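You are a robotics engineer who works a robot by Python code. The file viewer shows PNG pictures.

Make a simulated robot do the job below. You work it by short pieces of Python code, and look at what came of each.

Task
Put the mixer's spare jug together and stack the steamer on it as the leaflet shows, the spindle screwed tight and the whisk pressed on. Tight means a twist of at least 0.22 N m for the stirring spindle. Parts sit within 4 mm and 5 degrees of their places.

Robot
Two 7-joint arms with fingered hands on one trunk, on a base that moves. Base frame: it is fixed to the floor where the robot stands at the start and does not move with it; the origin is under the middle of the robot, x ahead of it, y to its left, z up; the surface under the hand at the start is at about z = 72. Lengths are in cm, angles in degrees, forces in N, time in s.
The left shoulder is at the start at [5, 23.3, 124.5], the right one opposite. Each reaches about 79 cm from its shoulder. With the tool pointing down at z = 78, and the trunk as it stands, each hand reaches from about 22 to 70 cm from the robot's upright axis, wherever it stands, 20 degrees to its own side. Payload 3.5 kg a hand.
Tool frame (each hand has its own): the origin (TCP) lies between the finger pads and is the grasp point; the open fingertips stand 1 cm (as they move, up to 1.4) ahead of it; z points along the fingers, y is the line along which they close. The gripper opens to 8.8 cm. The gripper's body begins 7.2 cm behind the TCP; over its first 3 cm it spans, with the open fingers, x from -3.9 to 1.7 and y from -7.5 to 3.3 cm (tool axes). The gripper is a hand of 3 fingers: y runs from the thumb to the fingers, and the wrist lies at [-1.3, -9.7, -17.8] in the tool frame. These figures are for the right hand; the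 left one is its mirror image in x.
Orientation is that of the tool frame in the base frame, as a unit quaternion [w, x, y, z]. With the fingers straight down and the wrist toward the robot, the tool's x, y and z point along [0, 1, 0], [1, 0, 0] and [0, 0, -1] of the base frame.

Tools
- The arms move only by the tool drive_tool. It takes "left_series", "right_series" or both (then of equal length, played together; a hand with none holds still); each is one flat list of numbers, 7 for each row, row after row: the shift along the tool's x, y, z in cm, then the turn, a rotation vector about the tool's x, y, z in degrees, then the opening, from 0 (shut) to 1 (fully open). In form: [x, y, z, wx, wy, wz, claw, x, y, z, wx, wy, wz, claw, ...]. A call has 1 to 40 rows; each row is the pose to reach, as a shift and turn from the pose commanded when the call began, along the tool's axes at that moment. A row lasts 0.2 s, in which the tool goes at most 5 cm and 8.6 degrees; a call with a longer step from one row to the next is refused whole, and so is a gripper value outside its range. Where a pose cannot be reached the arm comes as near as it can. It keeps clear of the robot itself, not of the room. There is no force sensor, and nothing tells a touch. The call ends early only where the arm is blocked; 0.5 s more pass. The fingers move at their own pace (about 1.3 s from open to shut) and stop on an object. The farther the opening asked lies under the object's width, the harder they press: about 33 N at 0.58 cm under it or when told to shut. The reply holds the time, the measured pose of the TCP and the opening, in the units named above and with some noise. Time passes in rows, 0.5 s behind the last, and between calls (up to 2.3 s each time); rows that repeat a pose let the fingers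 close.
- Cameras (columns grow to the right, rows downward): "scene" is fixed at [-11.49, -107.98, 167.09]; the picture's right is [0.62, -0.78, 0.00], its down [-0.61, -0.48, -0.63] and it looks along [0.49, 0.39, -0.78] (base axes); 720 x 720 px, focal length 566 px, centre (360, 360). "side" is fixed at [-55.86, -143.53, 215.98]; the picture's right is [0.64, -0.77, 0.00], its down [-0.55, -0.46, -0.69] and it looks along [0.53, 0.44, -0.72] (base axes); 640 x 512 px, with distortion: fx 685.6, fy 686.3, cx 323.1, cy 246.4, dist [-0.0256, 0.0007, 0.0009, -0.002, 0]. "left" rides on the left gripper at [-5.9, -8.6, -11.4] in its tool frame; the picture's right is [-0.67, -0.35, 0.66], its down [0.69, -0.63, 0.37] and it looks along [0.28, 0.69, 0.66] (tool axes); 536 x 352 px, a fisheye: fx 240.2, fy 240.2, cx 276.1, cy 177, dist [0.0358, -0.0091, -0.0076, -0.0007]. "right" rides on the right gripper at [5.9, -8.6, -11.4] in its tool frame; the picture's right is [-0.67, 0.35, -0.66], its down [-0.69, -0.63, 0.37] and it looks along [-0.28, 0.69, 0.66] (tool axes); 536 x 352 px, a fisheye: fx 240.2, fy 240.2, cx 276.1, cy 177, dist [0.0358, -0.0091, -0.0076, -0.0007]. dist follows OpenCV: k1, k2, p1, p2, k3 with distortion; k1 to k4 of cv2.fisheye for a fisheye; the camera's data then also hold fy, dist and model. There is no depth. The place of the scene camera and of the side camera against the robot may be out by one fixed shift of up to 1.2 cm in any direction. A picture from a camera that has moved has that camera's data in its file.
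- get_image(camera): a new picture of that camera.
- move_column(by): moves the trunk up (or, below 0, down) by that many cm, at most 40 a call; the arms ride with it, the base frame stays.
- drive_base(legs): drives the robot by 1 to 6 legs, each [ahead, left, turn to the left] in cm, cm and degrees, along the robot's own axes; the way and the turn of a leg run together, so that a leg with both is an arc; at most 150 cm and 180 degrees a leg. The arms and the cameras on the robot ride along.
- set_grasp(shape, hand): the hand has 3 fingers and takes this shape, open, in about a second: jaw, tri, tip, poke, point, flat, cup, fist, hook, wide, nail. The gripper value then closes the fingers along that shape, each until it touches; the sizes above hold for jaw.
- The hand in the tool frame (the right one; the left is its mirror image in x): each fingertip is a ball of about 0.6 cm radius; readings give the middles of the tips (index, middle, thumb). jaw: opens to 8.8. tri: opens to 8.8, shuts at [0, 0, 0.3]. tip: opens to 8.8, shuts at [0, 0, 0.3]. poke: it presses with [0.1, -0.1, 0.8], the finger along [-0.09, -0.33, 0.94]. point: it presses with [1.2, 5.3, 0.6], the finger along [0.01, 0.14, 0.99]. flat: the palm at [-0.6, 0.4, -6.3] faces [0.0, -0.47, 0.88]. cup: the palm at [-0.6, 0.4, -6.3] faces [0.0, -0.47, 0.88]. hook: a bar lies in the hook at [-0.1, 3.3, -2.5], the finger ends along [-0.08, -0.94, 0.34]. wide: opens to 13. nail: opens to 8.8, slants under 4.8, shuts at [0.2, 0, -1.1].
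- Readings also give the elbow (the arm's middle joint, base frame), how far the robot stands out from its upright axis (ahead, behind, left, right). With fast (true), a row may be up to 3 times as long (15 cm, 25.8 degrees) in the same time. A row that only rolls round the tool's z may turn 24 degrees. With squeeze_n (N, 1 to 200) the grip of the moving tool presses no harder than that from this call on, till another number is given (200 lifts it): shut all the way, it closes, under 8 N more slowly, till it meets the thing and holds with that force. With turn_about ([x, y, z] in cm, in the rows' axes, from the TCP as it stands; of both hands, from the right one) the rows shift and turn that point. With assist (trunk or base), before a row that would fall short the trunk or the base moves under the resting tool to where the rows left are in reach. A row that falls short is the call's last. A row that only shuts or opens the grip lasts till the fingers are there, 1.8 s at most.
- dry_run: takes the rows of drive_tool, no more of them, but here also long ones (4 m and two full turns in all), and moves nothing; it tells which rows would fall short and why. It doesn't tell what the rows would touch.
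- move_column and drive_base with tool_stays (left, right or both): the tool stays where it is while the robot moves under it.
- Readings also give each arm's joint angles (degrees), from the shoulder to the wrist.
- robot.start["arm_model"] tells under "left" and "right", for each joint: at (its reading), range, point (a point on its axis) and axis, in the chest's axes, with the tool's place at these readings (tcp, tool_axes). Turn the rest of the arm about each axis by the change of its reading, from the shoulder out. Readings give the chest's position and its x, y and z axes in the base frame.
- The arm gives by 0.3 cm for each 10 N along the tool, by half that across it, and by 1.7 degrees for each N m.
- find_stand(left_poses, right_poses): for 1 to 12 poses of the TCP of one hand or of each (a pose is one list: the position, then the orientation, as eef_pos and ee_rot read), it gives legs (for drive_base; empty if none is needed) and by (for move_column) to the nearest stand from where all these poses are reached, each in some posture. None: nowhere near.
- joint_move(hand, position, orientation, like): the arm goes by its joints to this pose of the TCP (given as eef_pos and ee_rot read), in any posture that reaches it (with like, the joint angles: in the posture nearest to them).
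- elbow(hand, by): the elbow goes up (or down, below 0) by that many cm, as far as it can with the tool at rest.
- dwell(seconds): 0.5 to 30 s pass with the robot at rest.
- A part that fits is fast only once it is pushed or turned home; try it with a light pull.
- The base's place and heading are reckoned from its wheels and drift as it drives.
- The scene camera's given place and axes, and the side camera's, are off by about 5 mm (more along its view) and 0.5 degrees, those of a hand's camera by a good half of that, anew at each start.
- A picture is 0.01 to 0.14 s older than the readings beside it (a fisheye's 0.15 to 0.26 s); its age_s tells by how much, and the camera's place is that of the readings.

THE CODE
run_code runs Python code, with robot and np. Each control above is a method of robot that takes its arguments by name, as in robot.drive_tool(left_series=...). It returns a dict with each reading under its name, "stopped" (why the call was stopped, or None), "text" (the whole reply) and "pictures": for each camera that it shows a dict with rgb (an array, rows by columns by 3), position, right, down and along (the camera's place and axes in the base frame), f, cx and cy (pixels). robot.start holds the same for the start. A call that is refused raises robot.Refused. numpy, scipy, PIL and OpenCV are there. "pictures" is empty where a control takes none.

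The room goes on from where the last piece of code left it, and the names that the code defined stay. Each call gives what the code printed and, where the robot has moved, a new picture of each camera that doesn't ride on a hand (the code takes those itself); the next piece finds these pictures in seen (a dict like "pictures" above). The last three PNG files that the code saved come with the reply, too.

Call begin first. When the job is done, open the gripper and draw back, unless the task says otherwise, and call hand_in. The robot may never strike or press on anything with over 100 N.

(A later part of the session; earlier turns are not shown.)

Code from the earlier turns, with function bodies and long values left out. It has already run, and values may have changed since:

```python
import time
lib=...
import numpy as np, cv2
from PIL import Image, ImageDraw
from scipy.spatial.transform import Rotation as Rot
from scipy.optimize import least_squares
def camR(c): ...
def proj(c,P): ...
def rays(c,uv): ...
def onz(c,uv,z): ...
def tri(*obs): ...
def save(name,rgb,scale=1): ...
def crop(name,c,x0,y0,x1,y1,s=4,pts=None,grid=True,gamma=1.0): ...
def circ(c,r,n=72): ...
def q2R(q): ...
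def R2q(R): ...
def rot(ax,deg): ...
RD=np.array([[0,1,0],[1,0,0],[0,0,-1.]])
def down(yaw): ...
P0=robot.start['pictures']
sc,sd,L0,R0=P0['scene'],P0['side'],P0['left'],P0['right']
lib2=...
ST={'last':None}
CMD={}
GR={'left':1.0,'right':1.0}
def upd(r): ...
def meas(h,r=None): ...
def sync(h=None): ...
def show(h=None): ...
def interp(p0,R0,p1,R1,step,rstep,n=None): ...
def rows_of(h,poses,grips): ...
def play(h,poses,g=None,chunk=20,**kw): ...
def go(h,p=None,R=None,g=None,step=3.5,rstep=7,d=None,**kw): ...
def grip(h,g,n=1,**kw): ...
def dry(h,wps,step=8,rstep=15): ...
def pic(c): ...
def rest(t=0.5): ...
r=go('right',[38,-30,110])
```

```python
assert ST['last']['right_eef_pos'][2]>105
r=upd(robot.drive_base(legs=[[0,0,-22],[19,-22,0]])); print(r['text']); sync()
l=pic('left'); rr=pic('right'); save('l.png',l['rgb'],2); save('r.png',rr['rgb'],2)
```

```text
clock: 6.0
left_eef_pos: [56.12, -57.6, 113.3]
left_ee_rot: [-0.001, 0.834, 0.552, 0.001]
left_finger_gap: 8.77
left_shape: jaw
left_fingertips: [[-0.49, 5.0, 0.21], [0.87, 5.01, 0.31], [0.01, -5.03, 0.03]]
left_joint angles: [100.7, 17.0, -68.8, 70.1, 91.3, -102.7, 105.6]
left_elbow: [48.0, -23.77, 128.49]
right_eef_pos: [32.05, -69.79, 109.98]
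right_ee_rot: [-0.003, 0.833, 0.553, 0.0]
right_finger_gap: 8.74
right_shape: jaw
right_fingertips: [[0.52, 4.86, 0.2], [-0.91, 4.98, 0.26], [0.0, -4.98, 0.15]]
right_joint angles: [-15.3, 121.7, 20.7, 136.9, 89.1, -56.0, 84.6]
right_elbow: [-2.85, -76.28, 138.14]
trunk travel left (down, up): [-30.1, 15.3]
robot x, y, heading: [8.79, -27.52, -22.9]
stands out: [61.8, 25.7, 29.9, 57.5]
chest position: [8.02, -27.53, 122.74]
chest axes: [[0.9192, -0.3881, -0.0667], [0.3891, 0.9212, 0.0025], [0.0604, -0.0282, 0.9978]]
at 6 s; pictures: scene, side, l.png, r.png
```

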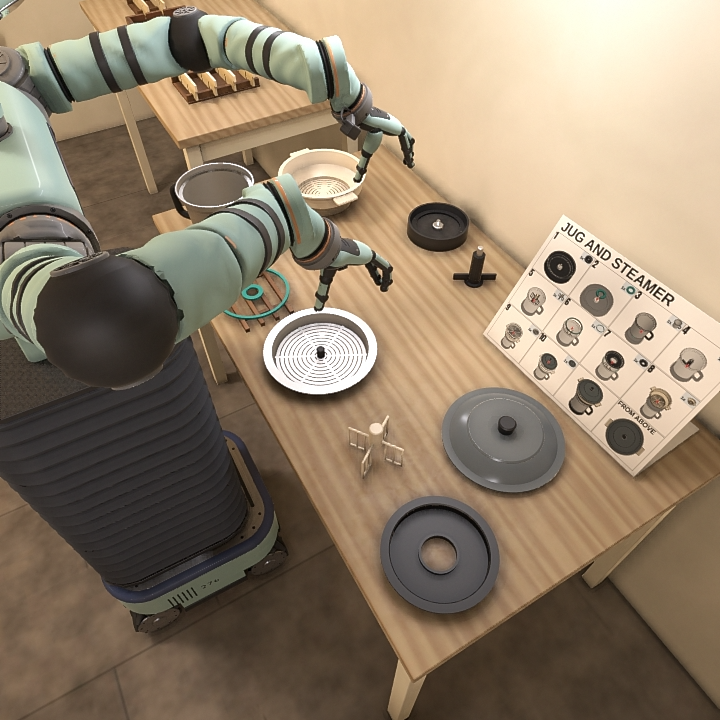

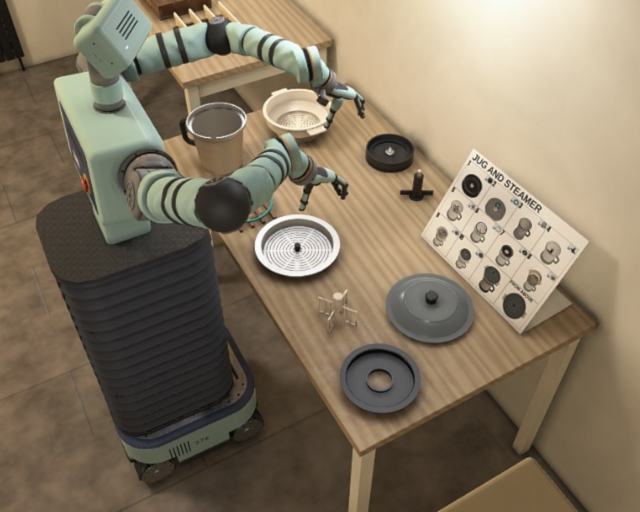

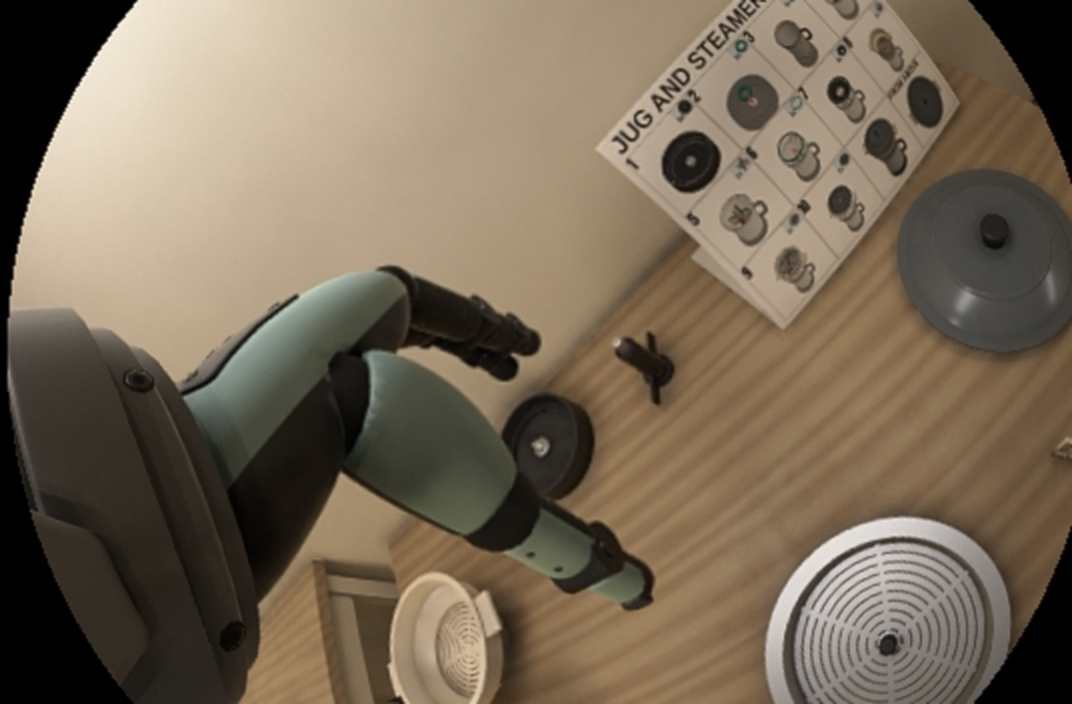

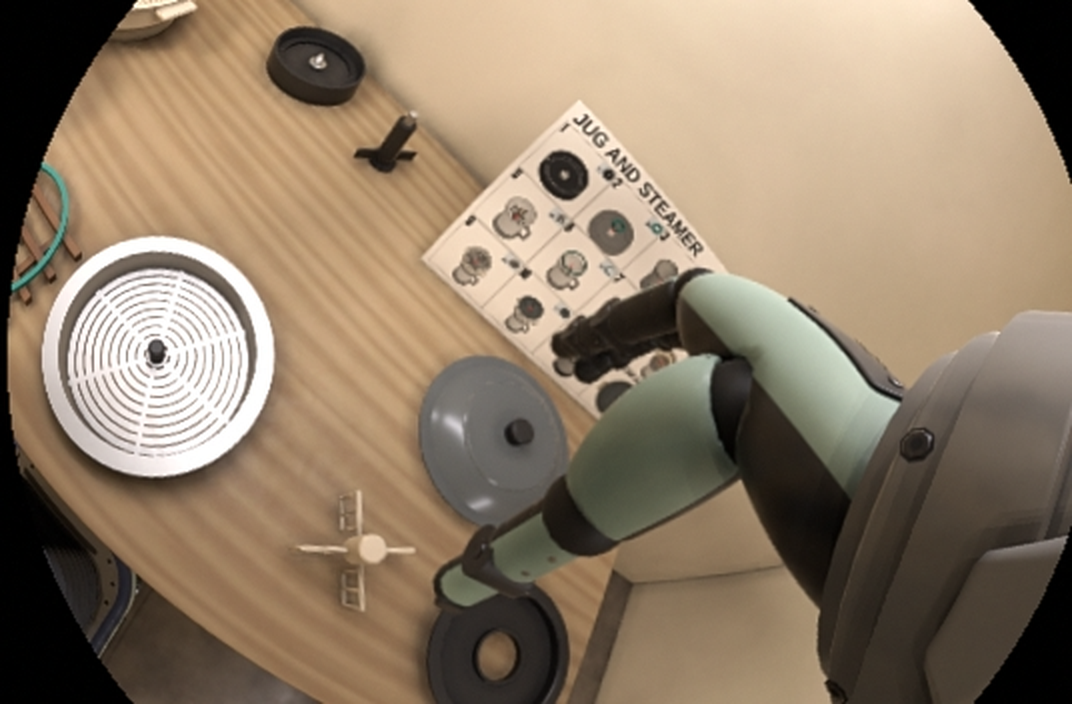

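```python
lib3='''
AM=robot.start['arm_model']
def chest(r=None):
    r=r or ST['last']; return np.array(r['chest position'],float), np.array(r['chest axes'],float).T
def fk(h,q,ch=None,pts=False):
    m=AM[h]; R=np.eye(3); t=np.zeros(3); P=[]; A=[]
    for i in range(7):
        a=np.array(m['axis'][i]); a=a/np.linalg.norm(a); p=np.array(m['point'][i])
        P.append(R@p+t); A.append(R@a)
        Ri=Rot.from_rotvec(a*np.radians(q[i]-m['at'][i])).as_matrix(); t=t+R@(p-Ri@p); R=R@Ri
    cp,cR=ch or chest()
    pos=cp+cR@(R@np.array(m['tcp'])+t); Rt=cR@R@np.array(m['tool_axes']).T
    if pts: return pos,Rt,np.array([cp+cR@x for x in P]),np.array([cR@a for a in A])
    return pos,Rt
def ik(h,p,R,q0,ch=None,it=80):
    rg=np.array(AM[h]['range']); q=np.array(q0,float); p=np.array(p,float)
    for k in range(it):
        pp,RR,P,A=fk(h,q,ch,True); e=np.r_[p-pp,20*Rot.from_matrix(R@RR.T).as_rotvec()]
        if np.linalg.norm(e)<0.02: break
        J=np.vstack([np.cross(A,pp-P).T,20*A.T]); 
        dq=np.degrees(J.T@np.linalg.solve(J@J.T+4*np.eye(6),e)); 
        lk=((q<=rg[:,0]+2)&(dq<0))|((q>=rg[:,1]-2)&(dq>0))
        if lk.any():
            J[:,lk]=0; dq=np.degrees(J.T@np.linalg.solve(J@J.T+4*np.eye(6),e))
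        dq*=min(1,20/np.abs(dq).max()); q=np.clip(q+dq,rg[:,0]+2,rg[:,1]-2)
    return q,float(np.linalg.norm(e))
CAMT={'right':(np.array([5.9,-8.6,-11.4]),np.array([[-0.67,0.35,-0.66],[-0.69,-0.63,0.37],[-0.28,0.69,0.66]])),
      'left':(np.array([-5.9,-8.6,-11.4]),np.array([[-0.67,-0.35,0.66],[0.69,-0.63,0.37],[0.28,0.69,0.66]]))}
def rectify(c,o,ex,ey,w,h,s):
    xs,ys=np.meshgrid(np.arange(int(w*s))/s,np.arange(int(h*s))/s)
    P=np.array(o)+xs.reshape(-1,1)*np.array(ex)+ys.reshape(-1,1)*np.array(ey)
    uv=proj(c,P).astype(np.float32); return cv2.remap(c['rgb'],uv[:,0].reshape(xs.shape),uv[:,1].reshape(xs.shape),cv2.INTER_CUBIC)
'''
open('lib3.py','w').write(lib3); exec(lib3)
for h in ('left','right'):
    p,R=fk(h,ST['last'][h+'_joint angles']); print(p-meas(h)[0], np.degrees(Rot.from_matrix(R@meas(h)[1].T).as_rotvec()))
L1,R1=l,rr
TL=tri((L1,(298,74)),(R1,(289.5,50))); BL=tri((L1,(391.5,164)),(R1,(210.5,129))); print(TL,BL)
print(tri((L1,(298,74)),(sc,(563.5,214))),tri((L1,(391.5,164)),(sc,(483,334.5))),tri((L1,(479.5,52)),(sc,(633.5,476.5))))
print('stud',tri((L1,(269,223)),(R1,(160,29))),'spindle',tri((L1,(308,171)),(R1,(206.5,57))),'lidknob',tri((L1,(497,113)),(R1,(261,216))),'trayknob',tri((L1,(444.5,321.5)),(R1,(78,173))))
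```

```text
[-0.09  0.2   0.39] [-0.17 -0.01  0.07]
[-0.14  0.27  0.37] [-0.19 -0.08  0.03]
(array([ 87.93, -82.29,  96.61]), [0.08, 0.08]) (array([ 72.19, -76.77,  69.82]), [0.05, 0.05])
(array([ 86.84, -81.77,  97.37]), [0.01, 0.01]) (array([ 72.36, -76.83,  70.16]), [0.35, 0.35]) (array([  57.94, -117.11,   71.32]), [0.6, 0.6])
stud (array([ 97.37, -47.08,  73.03]), [0.39, 0.39]) spindle (array([ 87.82, -65.41,  79.28]), [0.1, 0.1]) lidknob (array([ 49.67, -93.97,  75.43]), [0.1, 0.1]) trayknob (array([ 43.6 , -51.32,  73.43]), [0.02, 0.02])
at 6 s; pictures: none, as the robot has not moved
```

```python
r=upd(robot.drive_base(legs=[[0,-25,0]])); sync(); print(r['robot x, y, heading'])
Rv=down(-38)
cam=np.array([51.5,-84,104]); p=cam-Rv@CAMT['right'][0]; print(p)
dry('right',[(p,Rv),(p+np.array([-5,-15,0]),Rv)]); show()
```

```text
[-0.78, -50.47, -22.9]
[ 54.64 -93.94  92.6 ]
7 rows: right hand would fall short: row 3, 4, 5, 6, 7 (row 3: joint 1, 2 at its end (1 is at the shoulder); short by 7.2 cm and 3.0 degrees; another posture of the arm reaches the last pose; with assist the robot looks for a place from which the rows are in reach)
right fingertips at the last pose, as now bent (base frame): [[54.0, -111.5, 92.6], [53.2, -112.7, 92.5], [45.9, -105.8, 92.6]]
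left p [ 46.71 -80.51 113.21] err [0. 0. 0.] rerr [0. 0. 0.] gap 8.77 q [100.6, 17.0, -68.8, 70.0, 91.3, -102.7, 105.5] elb [38.57, -46.39, 128.08]
right p [ 22.35 -92.63 109.99] err [0. 0. 0.] rerr [0. 0. 0.] gap 8.74 q [-15.3, 121.9, 20.8, 136.9, 89.1, -55.9, 84.6] elb [-12.33, -99.27, 137.94]
at 8 s; pictures: scene, side
```

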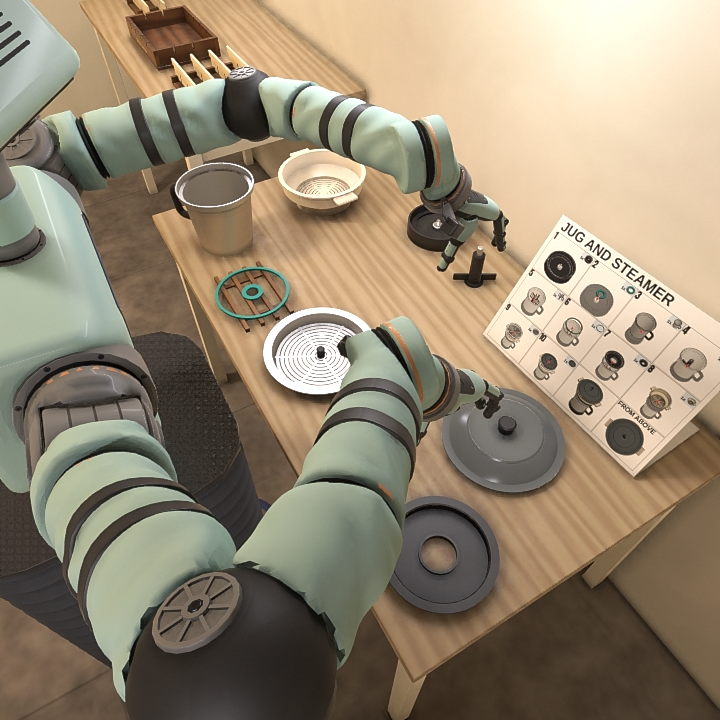

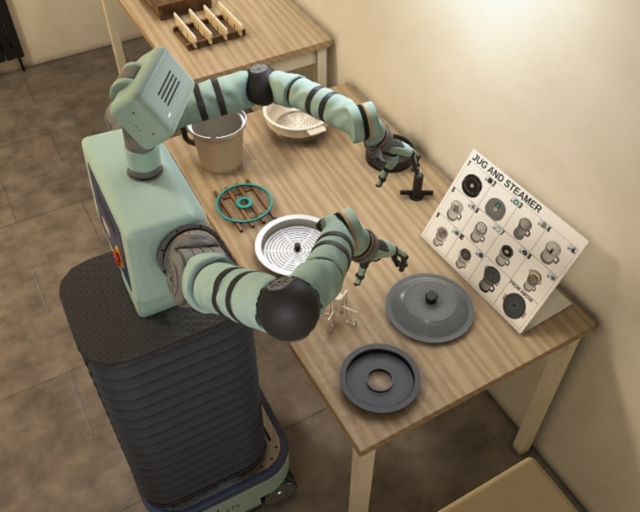

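```python
def sols(h,p,R,n=40,ch=None,seed=0,verbose=True):
    rg=np.array(AM[h]['range']); rs=np.random.RandomState(seed); out=[]
    for i in range(n):
        q0=rs.uniform(rg[:,0]*.8,rg[:,1]*.8); q,e=ik(h,p,R,q0,ch,it=50)
        if e<0.1:
            m=np.minimum(q-rg[:,0],rg[:,1]-q).min(); el=fk(h,q,ch,True)[2][3]; out.append((m,q,el))
    out.sort(key=lambda x:-x[0])
    if verbose:
        for m,q,el in out[:12]: print(round(m),q.round(0),'elbow',el.round(0))
    return out
t=time.time(); o=sols('right',[52,-93,94],Rv); print(time.time()-t)
```

```text
57 [ 65.  34. -54.  66.  59. -82.  84.] elbow [ 15. -93. 113.]
57 [ 64.  34. -53.  66.  59. -82.  83.] elbow [ 15. -93. 113.]
53 [ 60.  30. -43.  66.  53. -86.  79.] elbow [ 15. -92. 111.]
52 [ 59.  29. -39.  66.  51. -87.  78.] elbow [ 15. -91. 110.]
50 [ 86.  40. -97.  66.  77. -60.  94.] elbow [ 18. -94. 123.]
45 [ 55.  22. -25.  65.  42. -91.  71.] elbow [ 15. -89. 107.]
39 [ 53.  16. -16.  65.  35. -93.  65.] elbow [ 15. -87. 106.]
37 [ 52.  14. -13.  65.  32. -93.  63.] elbow [ 16. -86. 105.]
34 [ 52.  11.  -7.  65.  27. -93.  59.] elbow [ 16. -85. 105.]
28 [ 52.   5.   2.  65.  19. -92.  53.] elbow [ 16. -82. 104.]
27 [ 52.   4.   3.  65.  18. -92.  52.] elbow [ 17. -82. 104.]
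26 [ 52.   3.   6.  65.  16. -92.  50.] elbow [ 17. -81. 104.]
0.6429436206817627
at 8 s; pictures: none, as the robot has not moved
```

```python
def loc(a,l,z):
    x,y,hd=ST['last']['robot x, y, heading']; v=rot('z',hd)@np.array([a,l,z],float); return v+np.array([x,y,0])
def head(): return ST['last']['robot x, y, heading'][2]
def jm(h,p,R,like=None):
    kw={} if like is None else {'like':[float(x) for x in like]}
    r=upd(robot.joint_move(hand=h,position=[float(x) for x in p],orientation=R2q(R),**kw)); CMD[h]=(np.array(p,float),R); show(h); return r
go('left',loc(52,22,110),down(head())); show('left')
jm('right',[42,-95,106],Rv,[65,45,-60,85,65,-80,84])
go('right',[54,-93,93],Rv); show('right'); rest()
A1=pic('right')
go('right',[49,-107,93],Rv); show('right'); rest()
A2=pic('right')
save('a.png',A1['rgb'],2); save('b.png',A2['rgb'],2)
```

```text
left p [ 55.36 -50.14 110.05] err [-0.32  0.3   0.05] rerr [ 0.1   0.06 -0.1 ] gap 8.77 q [76.2, 70.7, -60.4, 113.2, 89.5, -89.4, 88.9] elb [40.14, -17.25, 125.99]
right p [ 41.87 -94.97 105.94] err [-0.13  0.03 -0.06] rerr [ 0.21  0.1  -0.2 ] gap 8.76 q [70.3, 62.0, -57.8, 100.9, 81.8, -96.0, 98.7] elb [6.81, -101.67, 122.01]
right p [ 54.01 -92.8   93.03] err [0.01 0.2  0.03] rerr [ 0.21  0.36 -0.15] gap 8.76 q [70.0, 32.6, -62.9, 58.3, 62.5, -74.5, 82.8] elb [17.41, -92.17, 115.03]
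right p [  48.97 -106.9    93.03] err [-0.03  0.1   0.03] rerr [ 0.26 -0.   -0.2 ] gap 8.76 q [65.7, 45.6, -59.7, 54.2, 68.9, -62.0, 61.6] elb [12.19, -96.93, 115.84]
at 19 s; pictures: scene, side, a.png, b.png
```

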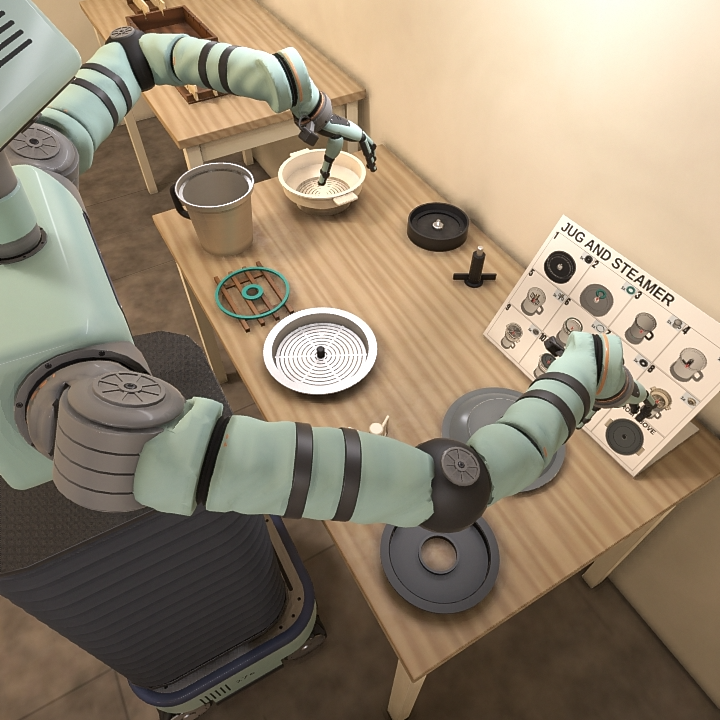

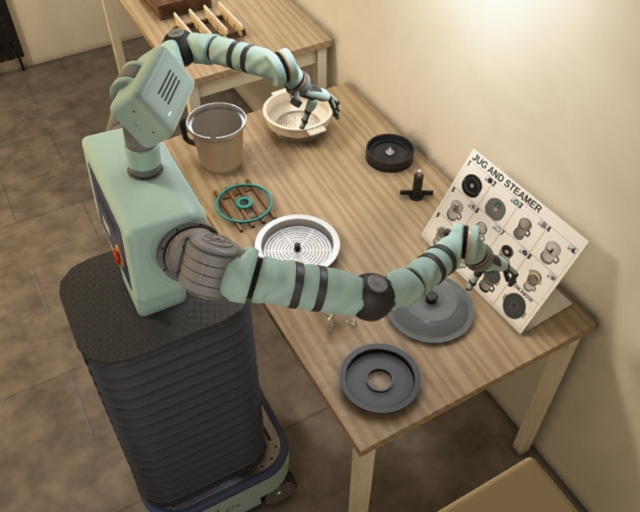

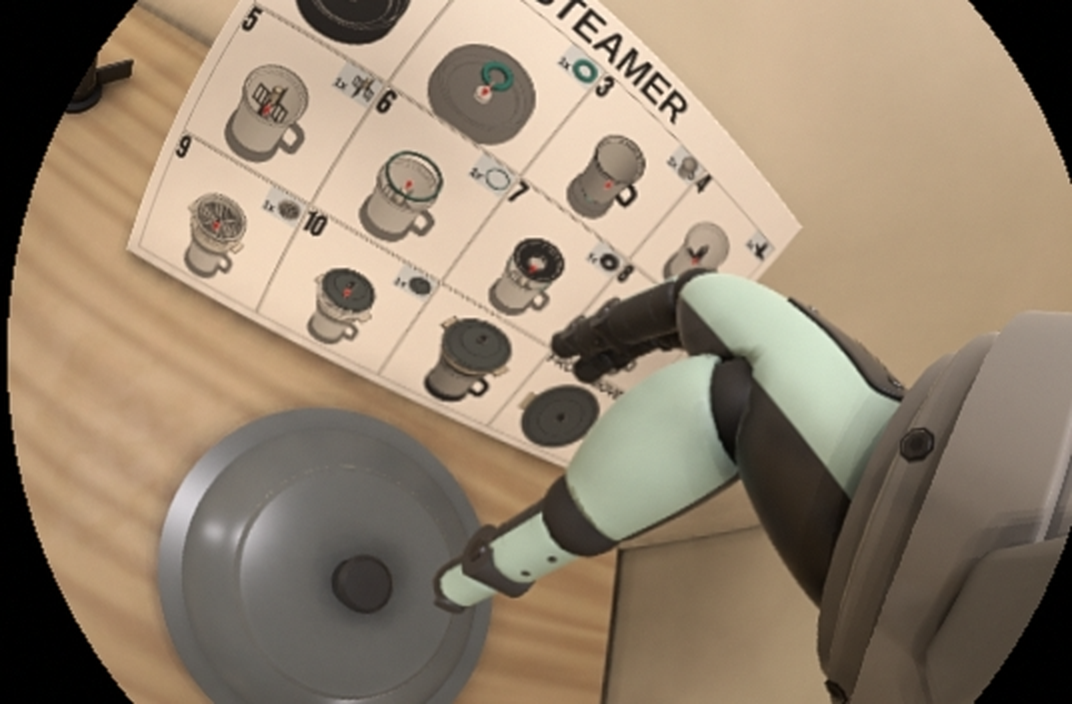

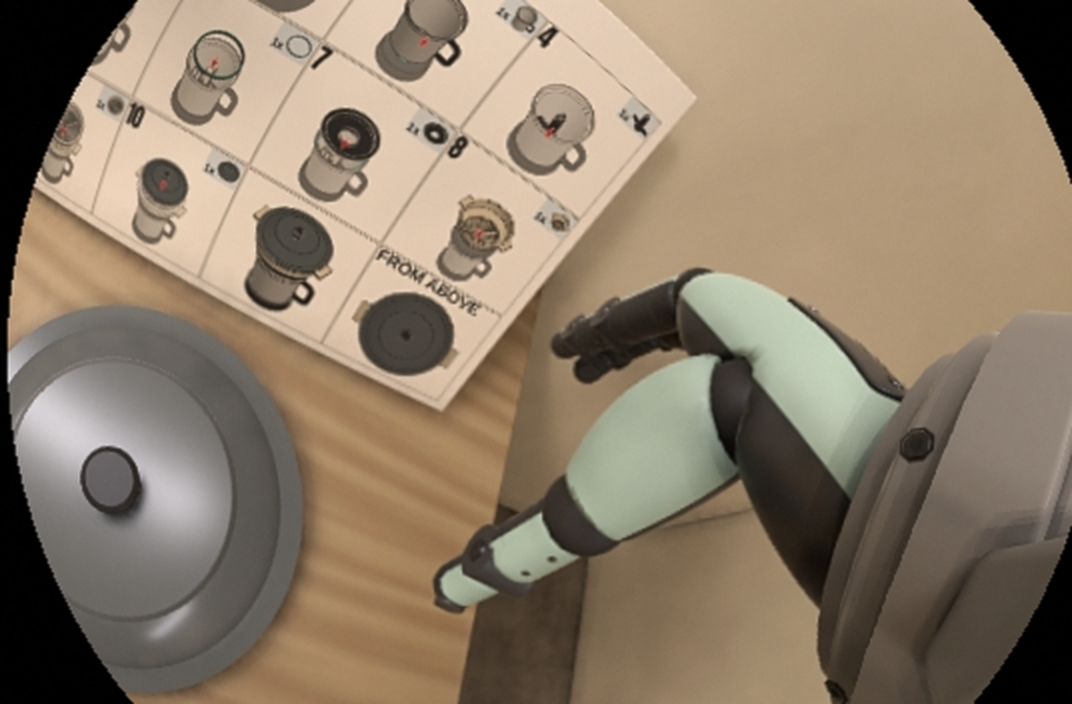

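```python
TL=np.array([87.9,-82.3,96.6]);BL=np.array([72.2,-76.8,69.8]); ey=(BL-TL)/np.linalg.norm(BL-TL); ex=np.array([-0.33,-0.944,0])
save('a.png',rectify(A1,TL+3*ey-1*ex,ex,ey,36,30,34)); save('b.png',rectify(A2,TL+3*ey+12*ex,ex,ey,36,30,34))
```

```text
at 19 s; pictures: a.png, b.png
```

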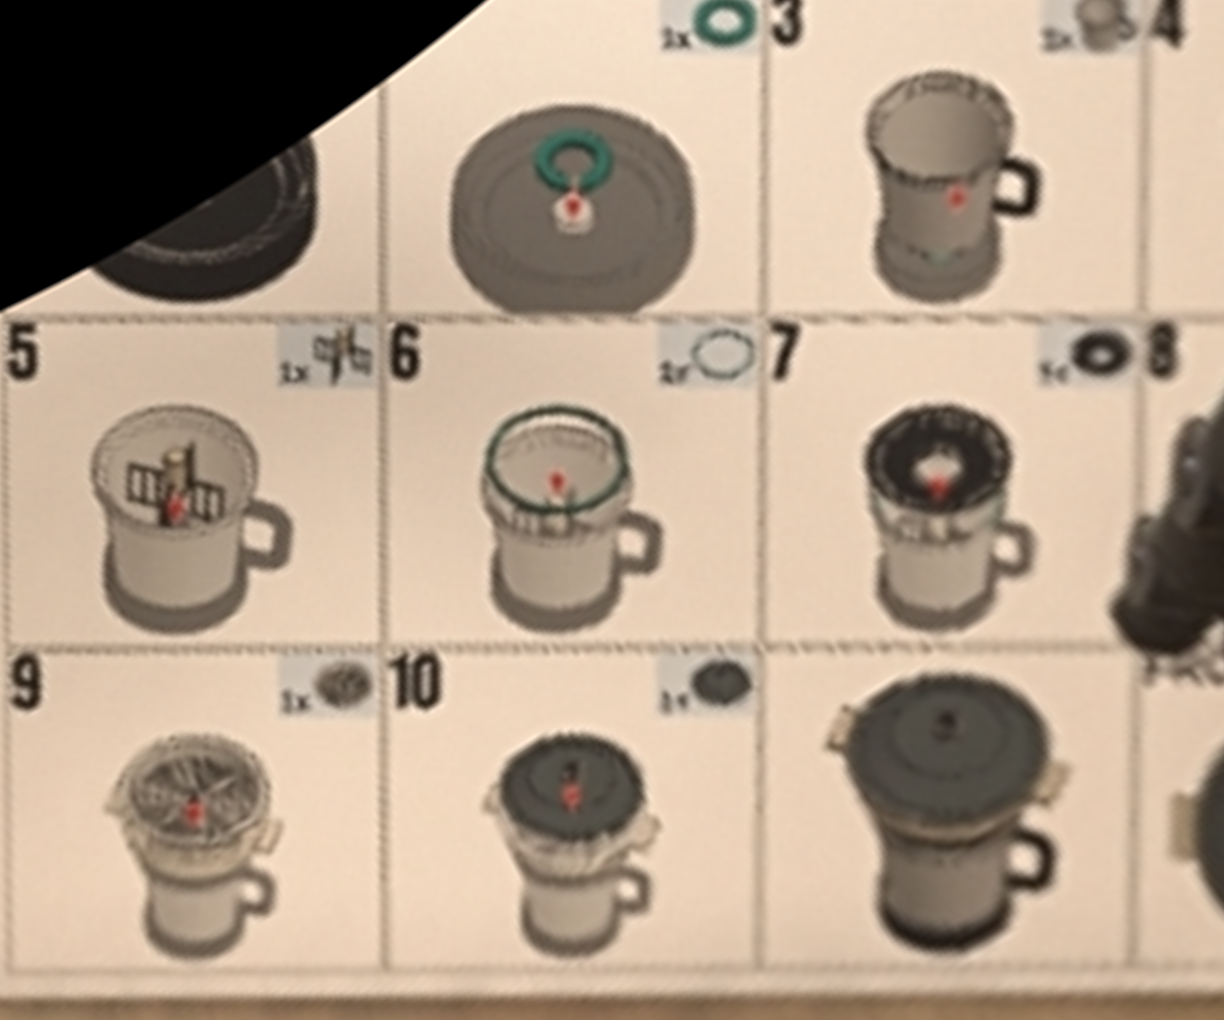

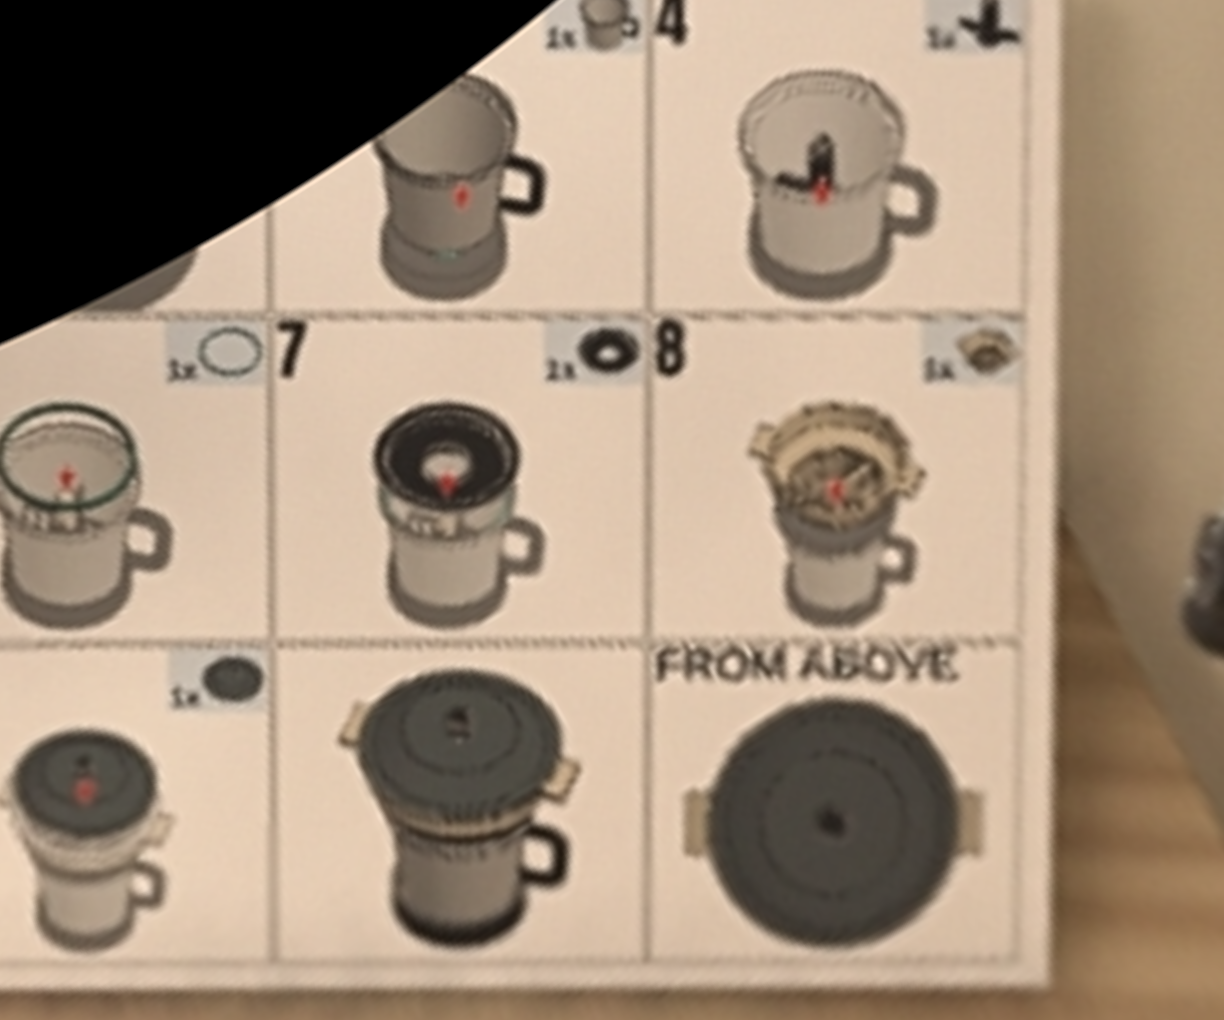

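```python
VR=[]
def snap(h,lst=None,t=0.5):
    r=rest(t); c=pic(h); c['tp'],c['tR']=meas(h); c['h']=h; c['gap']=r[h+'_finger_gap']
    if lst is not None: lst.append(c)
    return c
def tiltR(yaw,pitch=0,roll=0):
    # pitch>0: fingers swing forward ; roll>0: fingers swing to the left
    return rot('z',yaw)@rot('y',-pitch)@rot('x',roll)@RD
snap('right',VR)
plan=[([40,-104,92],tiltR(-38)),([28,-108,90],tiltR(-55,-10)),([24,-98,90],tiltR(-35,-15)),([30,-86,92],tiltR(-30,0)),([33,-90,90],tiltR(10,10)),([42,-82,92],tiltR(15,0,10)),([48,-72,92],tiltR(-20,-15,-10)),([42,-62,90],tiltR(-60,-10)),([38,-68,90],tiltR(-80,10,10)),([40,-66,90],tiltR(-10,15,15))]
dry('right',plan)
```

```text
26 rows: every row is in reach
right fingertips at the last pose, as now bent (base frame): [[44.8, -66.3, 91.2], [44.8, -67.6, 90.8], [35.3, -65.1, 88.6]]
at 19 s; pictures: scene, side
```

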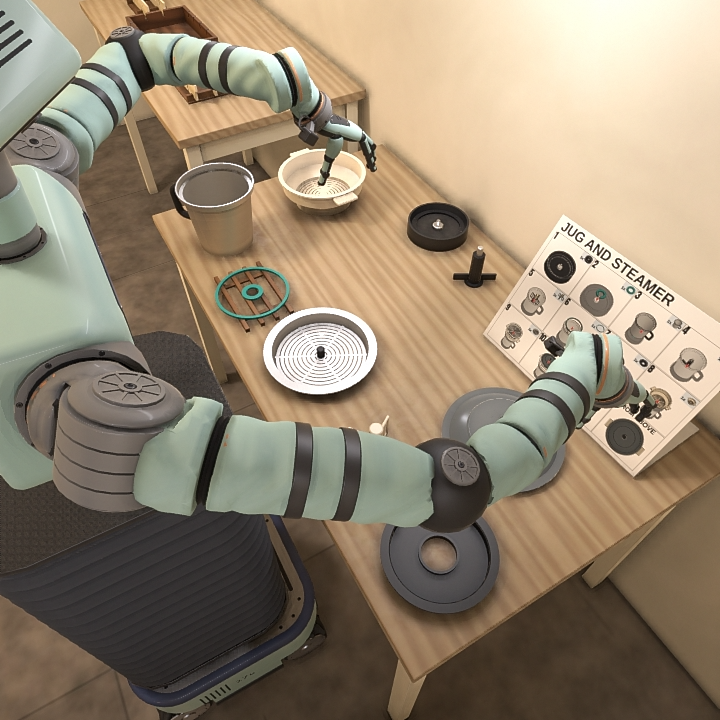

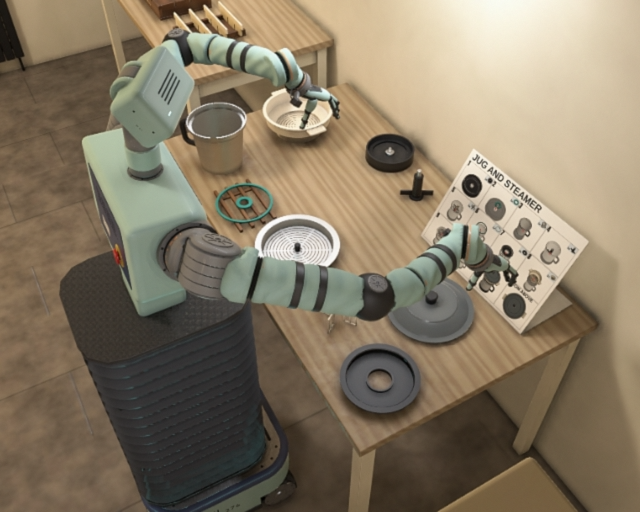

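```python
for p,R in plan:
    go('right',p,R); snap('right',VR)
show('right')
def sheet(name,L,cols=3,s=1):
    H,W=L[0]['rgb'].shape[:2]; rows=(len(L)+cols-1)//cols; a=np.zeros((rows*H,cols*W,3),np.uint8)
    for i,c in enumerate(L): a[i//cols*H:(i//cols+1)*H,i%cols*W:(i%cols+1)*W]=c['rgb']
    save(name,a,s)
sheet('a.png',VR[1:7],2,1.2); sheet('b.png',VR[7:],2,1.2)
for c in VR[:3]: print(c['tR'].T@(c['position']-c['tp']), (camR(c)@c['tR']).round(4).tolist())
```

```text
right p [ 39.97 -66.02  89.92] err [-0.03 -0.02 -0.08] rerr [ 0.04 -0.06  0.01] gap 8.77 q [56.3, 37.0, -79.7, 114.2, 24.5, -74.2, 116.9] elb [11.5, -94.32, 108.72]
[  6.09  -8.55 -11.34] [[-0.6696, 0.3464, -0.657], [-0.685, -0.63, 0.366], [-0.2872, 0.6951, 0.6591]]
[  5.95  -8.6  -11.32] [[-0.6699, 0.3476, -0.656], [-0.6847, -0.6309, 0.3649], [-0.287, 0.6936, 0.6607]]
[  5.89  -8.57 -11.5 ] [[-0.6693, 0.3501, -0.6554], [-0.6857, -0.6305, 0.3636], [-0.286, 0.6926, 0.6621]]
at 42 s; pictures: scene, side, a.png, b.png
```

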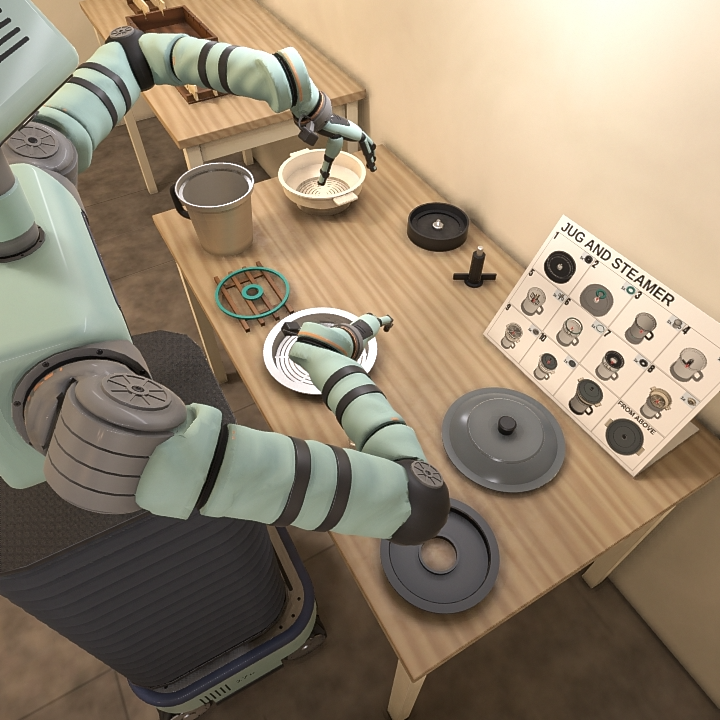

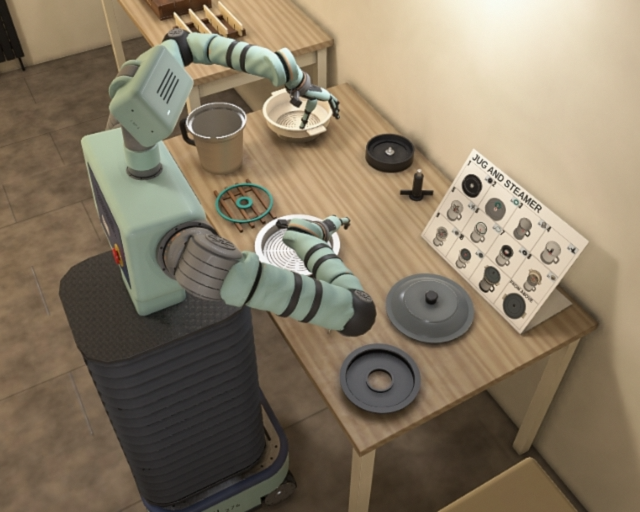

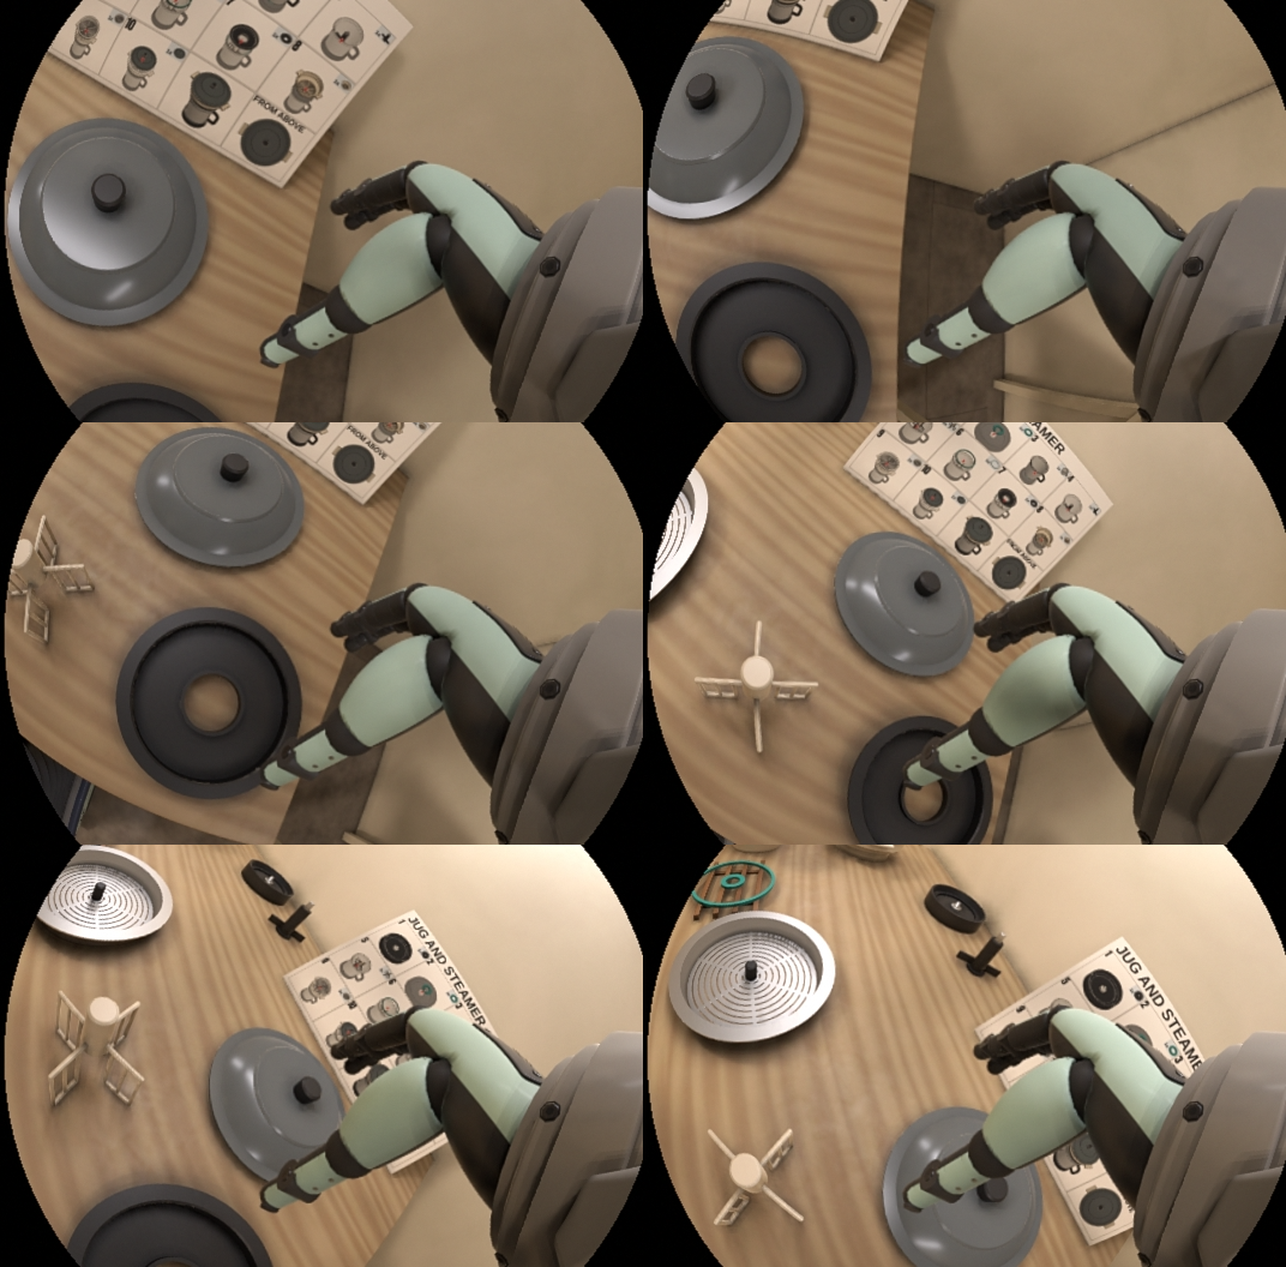

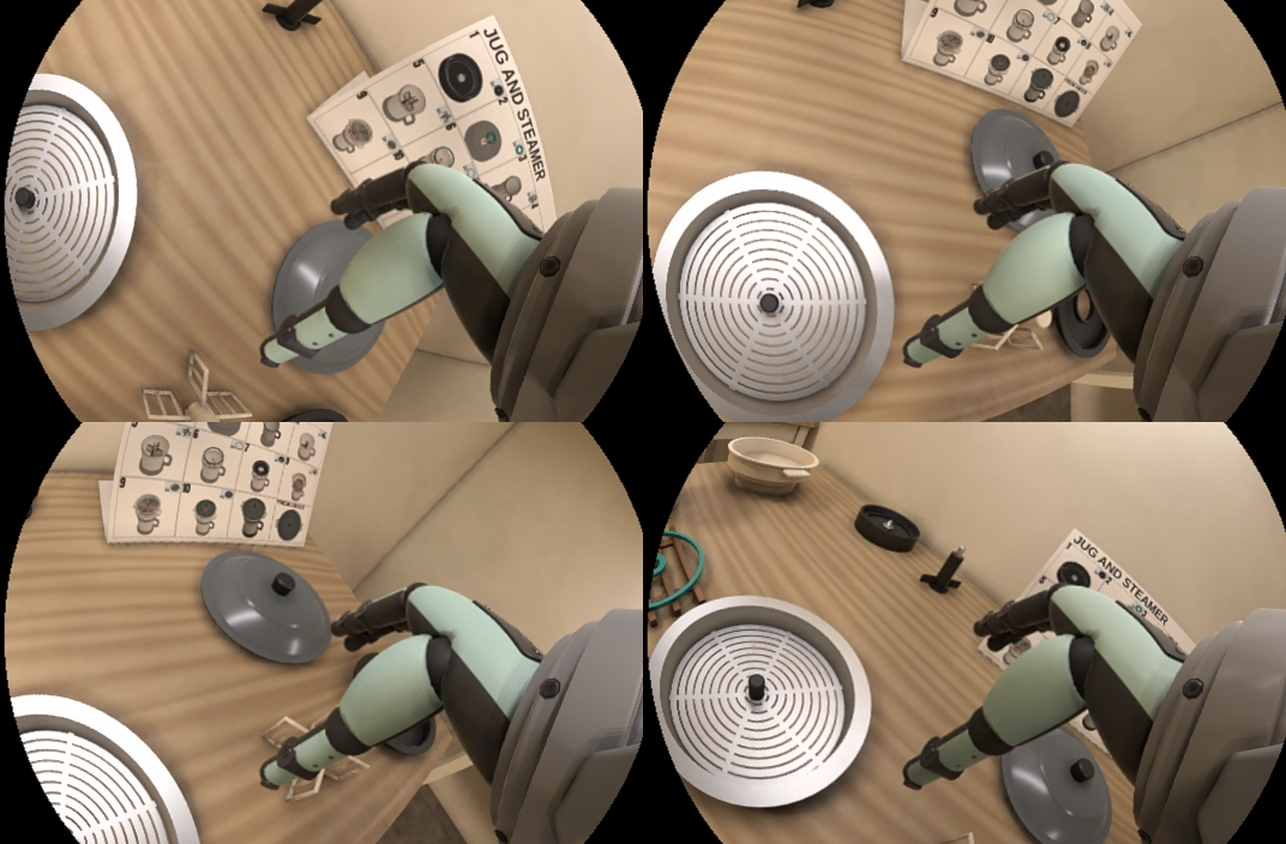

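```python
lib4='''
from scipy.ndimage import map_coordinates, gaussian_filter, gaussian_filter1d
HP=np.array([(268,165),(335,132),(350,126),(380,133),(420,158),(455,188),(500,148),(536,148),(536,352),(400,352),(400,287),(370,252),(310,284),(265,305),(220,313),(208,295),(223,263),(278,228),(288,200),(272,192)])
def hmask(c):
    H,W=c['rgb'].shape[:2]; m=np.ones((H,W),np.uint8)
    if c.get('model')=='fisheye':
        pp=HP.copy()
        if c['h']=='left': pp[:,0]=545-pp[:,0]; pp[pp[:,0]<12,0]=0
        cv2.fillPoly(m,[pp.astype(np.int32)],0)
        yy,xx=np.mgrid[:H,:W]; m[np.hypot(xx-c['cx'],yy-c['cy'])>264]=0
        for poly in c.get('excl',[]): cv2.fillPoly(m,[np.array(poly,np.int32)],0)
    m[:3]=0;m[-3:]=0;m[:,:3]=0;m[:,-3:]=0
    return m
HE={'right':np.zeros(6),'left':np.zeros(6)}
def cal(c,x=None):
    # camera with the mounting correction (camera axes: shift cm, turn deg)
    if c.get('model')!='fisheye': return c
    x=HE[c['h']] if x is None else x
    R=camR(c).T; d=dict(c); d['position']=np.array(c['position'])+R@x[:3]; R2=R@Rot.from_rotvec(np.radians(x[3:])).as_matrix()
    d['right'],d['down'],d['along']=R2.T; return d
def edges(c,C,r,w=5,n=90,sign=0,th=6,arc=None,R=None,chan=None):
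    a=np.linspace(0,2*np.pi,n,endpoint=False) if arc is None else np.radians(np.linspace(arc[0],arc[1],n))
    R=np.eye(3) if R is None else R
    f=lambda a,r:np.array(C)+(r*np.stack([np.cos(a),np.sin(a),0*a],1))@R.T
    uv=proj(c,f(a,r)); t=proj(c,f(a+0.01,r))-uv; nn=np.stack([t[:,1],-t[:,0]],1); nn/=np.linalg.norm(nn,axis=1,keepdims=True)+1e-9
    o=proj(c,f(a,r*1.01))-uv; nn*=np.sign((nn*o).sum(1))[:,None]
    m=hmask(c); H,W=m.shape; im=gaussian_filter(c['rgb'].astype(float),(0.6,0.6,0)); 
    if chan is not None: im=(im@np.array(chan,float))[:,:,None]
    s=np.arange(-w,w+.01,.25); out=[]
    for p,k in zip(uv,nn):
        q=p+s[:,None]*k
        if q.min()<0 or q[:,0].max()>W-1 or q[:,1].max()>H-1: continue
        if not m[q[:,1].round().astype(int),q[:,0].round().astype(int)].all(): continue
        v=np.stack([map_coordinates(im[:,:,j],[q[:,1],q[:,0]],order=1) for j in range(im.shape[2])],1)
        g=gaussian_filter1d(v,2,axis=0,order=1,mode='nearest')*4
        gg=np.linalg.norm(g,axis=1)/np.sqrt(g.shape[1]) if sign==0 else sign*g.mean(1)
        i=np.argmax(gg)
        if gg[i]<th or i<2 or i>len(s)-3: continue
        dd=(gg[i-1]-gg[i+1])/(2*(gg[i-1]-2*gg[i]+gg[i+1])-1e-9); out.append(p+(s[i]+dd*.25)*k)
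    return np.array(out).reshape(-1,2)
def cres(c,uv,C,r,R=None):
    # residual (about px) of pixels from the circle
    d=rays(c,uv); p=np.array(c['position'],float)-np.array(C)
    if R is not None: d=d@R; p=p@R
    t=-p[2]/d[:,2]; X=p+d*t[:,None]; rr=np.hypot(X[:,0],X[:,1]); e=np.stack([X[:,0]/rr,X[:,1]/rr,0*rr],1)
    tg=np.stack([-e[:,1],e[:,0],0*rr],1); n=np.cross(tg,d); n/=np.linalg.norm(n,axis=1,keepdims=True)
    return (rr-r)*np.abs((e*n).sum(1))/np.abs(t)*c['f']
def fitc(views,C,r,ws=(6,3,2),fixz=False,fixr=False,**kw):
    x=np.r_[C,r].astype(float); fr=np.array([1,1,not fixz,not fixr],bool); V=[cal(c) for c in views]
    for w in ws:
        E=[edges(c,x[:3],x[3],w,**kw) for c in V]
        def f(y):
            z=x.copy(); z[fr]=y; return np.concatenate([cres(c,e,z[:3],z[3]) for c,e in zip(V,E) if len(e)])
        s=least_squares(f,x[fr],loss='soft_l1' if w>3 else 'cauchy',f_scale=0.5); x[fr]=s.x
    print('circle',x.round(2),'n',[len(e) for e in E],'med',np.median(np.abs(s.fun)).round(2)); return x
'''
open('lib4.py','w').write(lib4); exec(lib4)
slid=fitc(VR,[50,-94.5,70.3],12,ws=(10,6,3,2))
jlid=fitc([VR[i] for i in (1,2,3,4,5)],[23.5,-96.5,72],9.8,ws=(10,6,3,2))
tray=fitc([VR[i] for i in (5,6,7,8,9,10)],[43.6,-51.5,73],11.3,ws=(10,6,3,2))
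ims=[crop(None,cal(VR[i]),0,0,536,352,1.2,[circ(x[:3],x[3]) for x in (slid,jlid,tray)],grid=False) for i in (1,3,4,6,8,10)]
def sheet2(name,ims,cols=2):
    W,H=max(i.width for i in ims),max(i.height for i in ims); rows=(len(ims)+cols-1)//cols; a=Image.new('RGB',(cols*W,rows*H))
    for i,im in enumerate(ims): a.paste(im,(i%cols*W,i//cols*H))
    a.save(name)
sheet2('a.png',ims)
```

```text
circle [ 49.41 -92.55  72.63  11.69] n [33, 63, 50, 75, 74, 47, 49, 35, 40, 71, 41] med 0.44
circle [ 23.43 -95.66  74.01   8.99] n [23, 25, 59, 20, 22] med 0.7
circle [ 42.67 -51.77  74.38  11.22] n [46, 60, 22, 42, 11, 54] med 0.79
at 42 s; pictures: a.png
```

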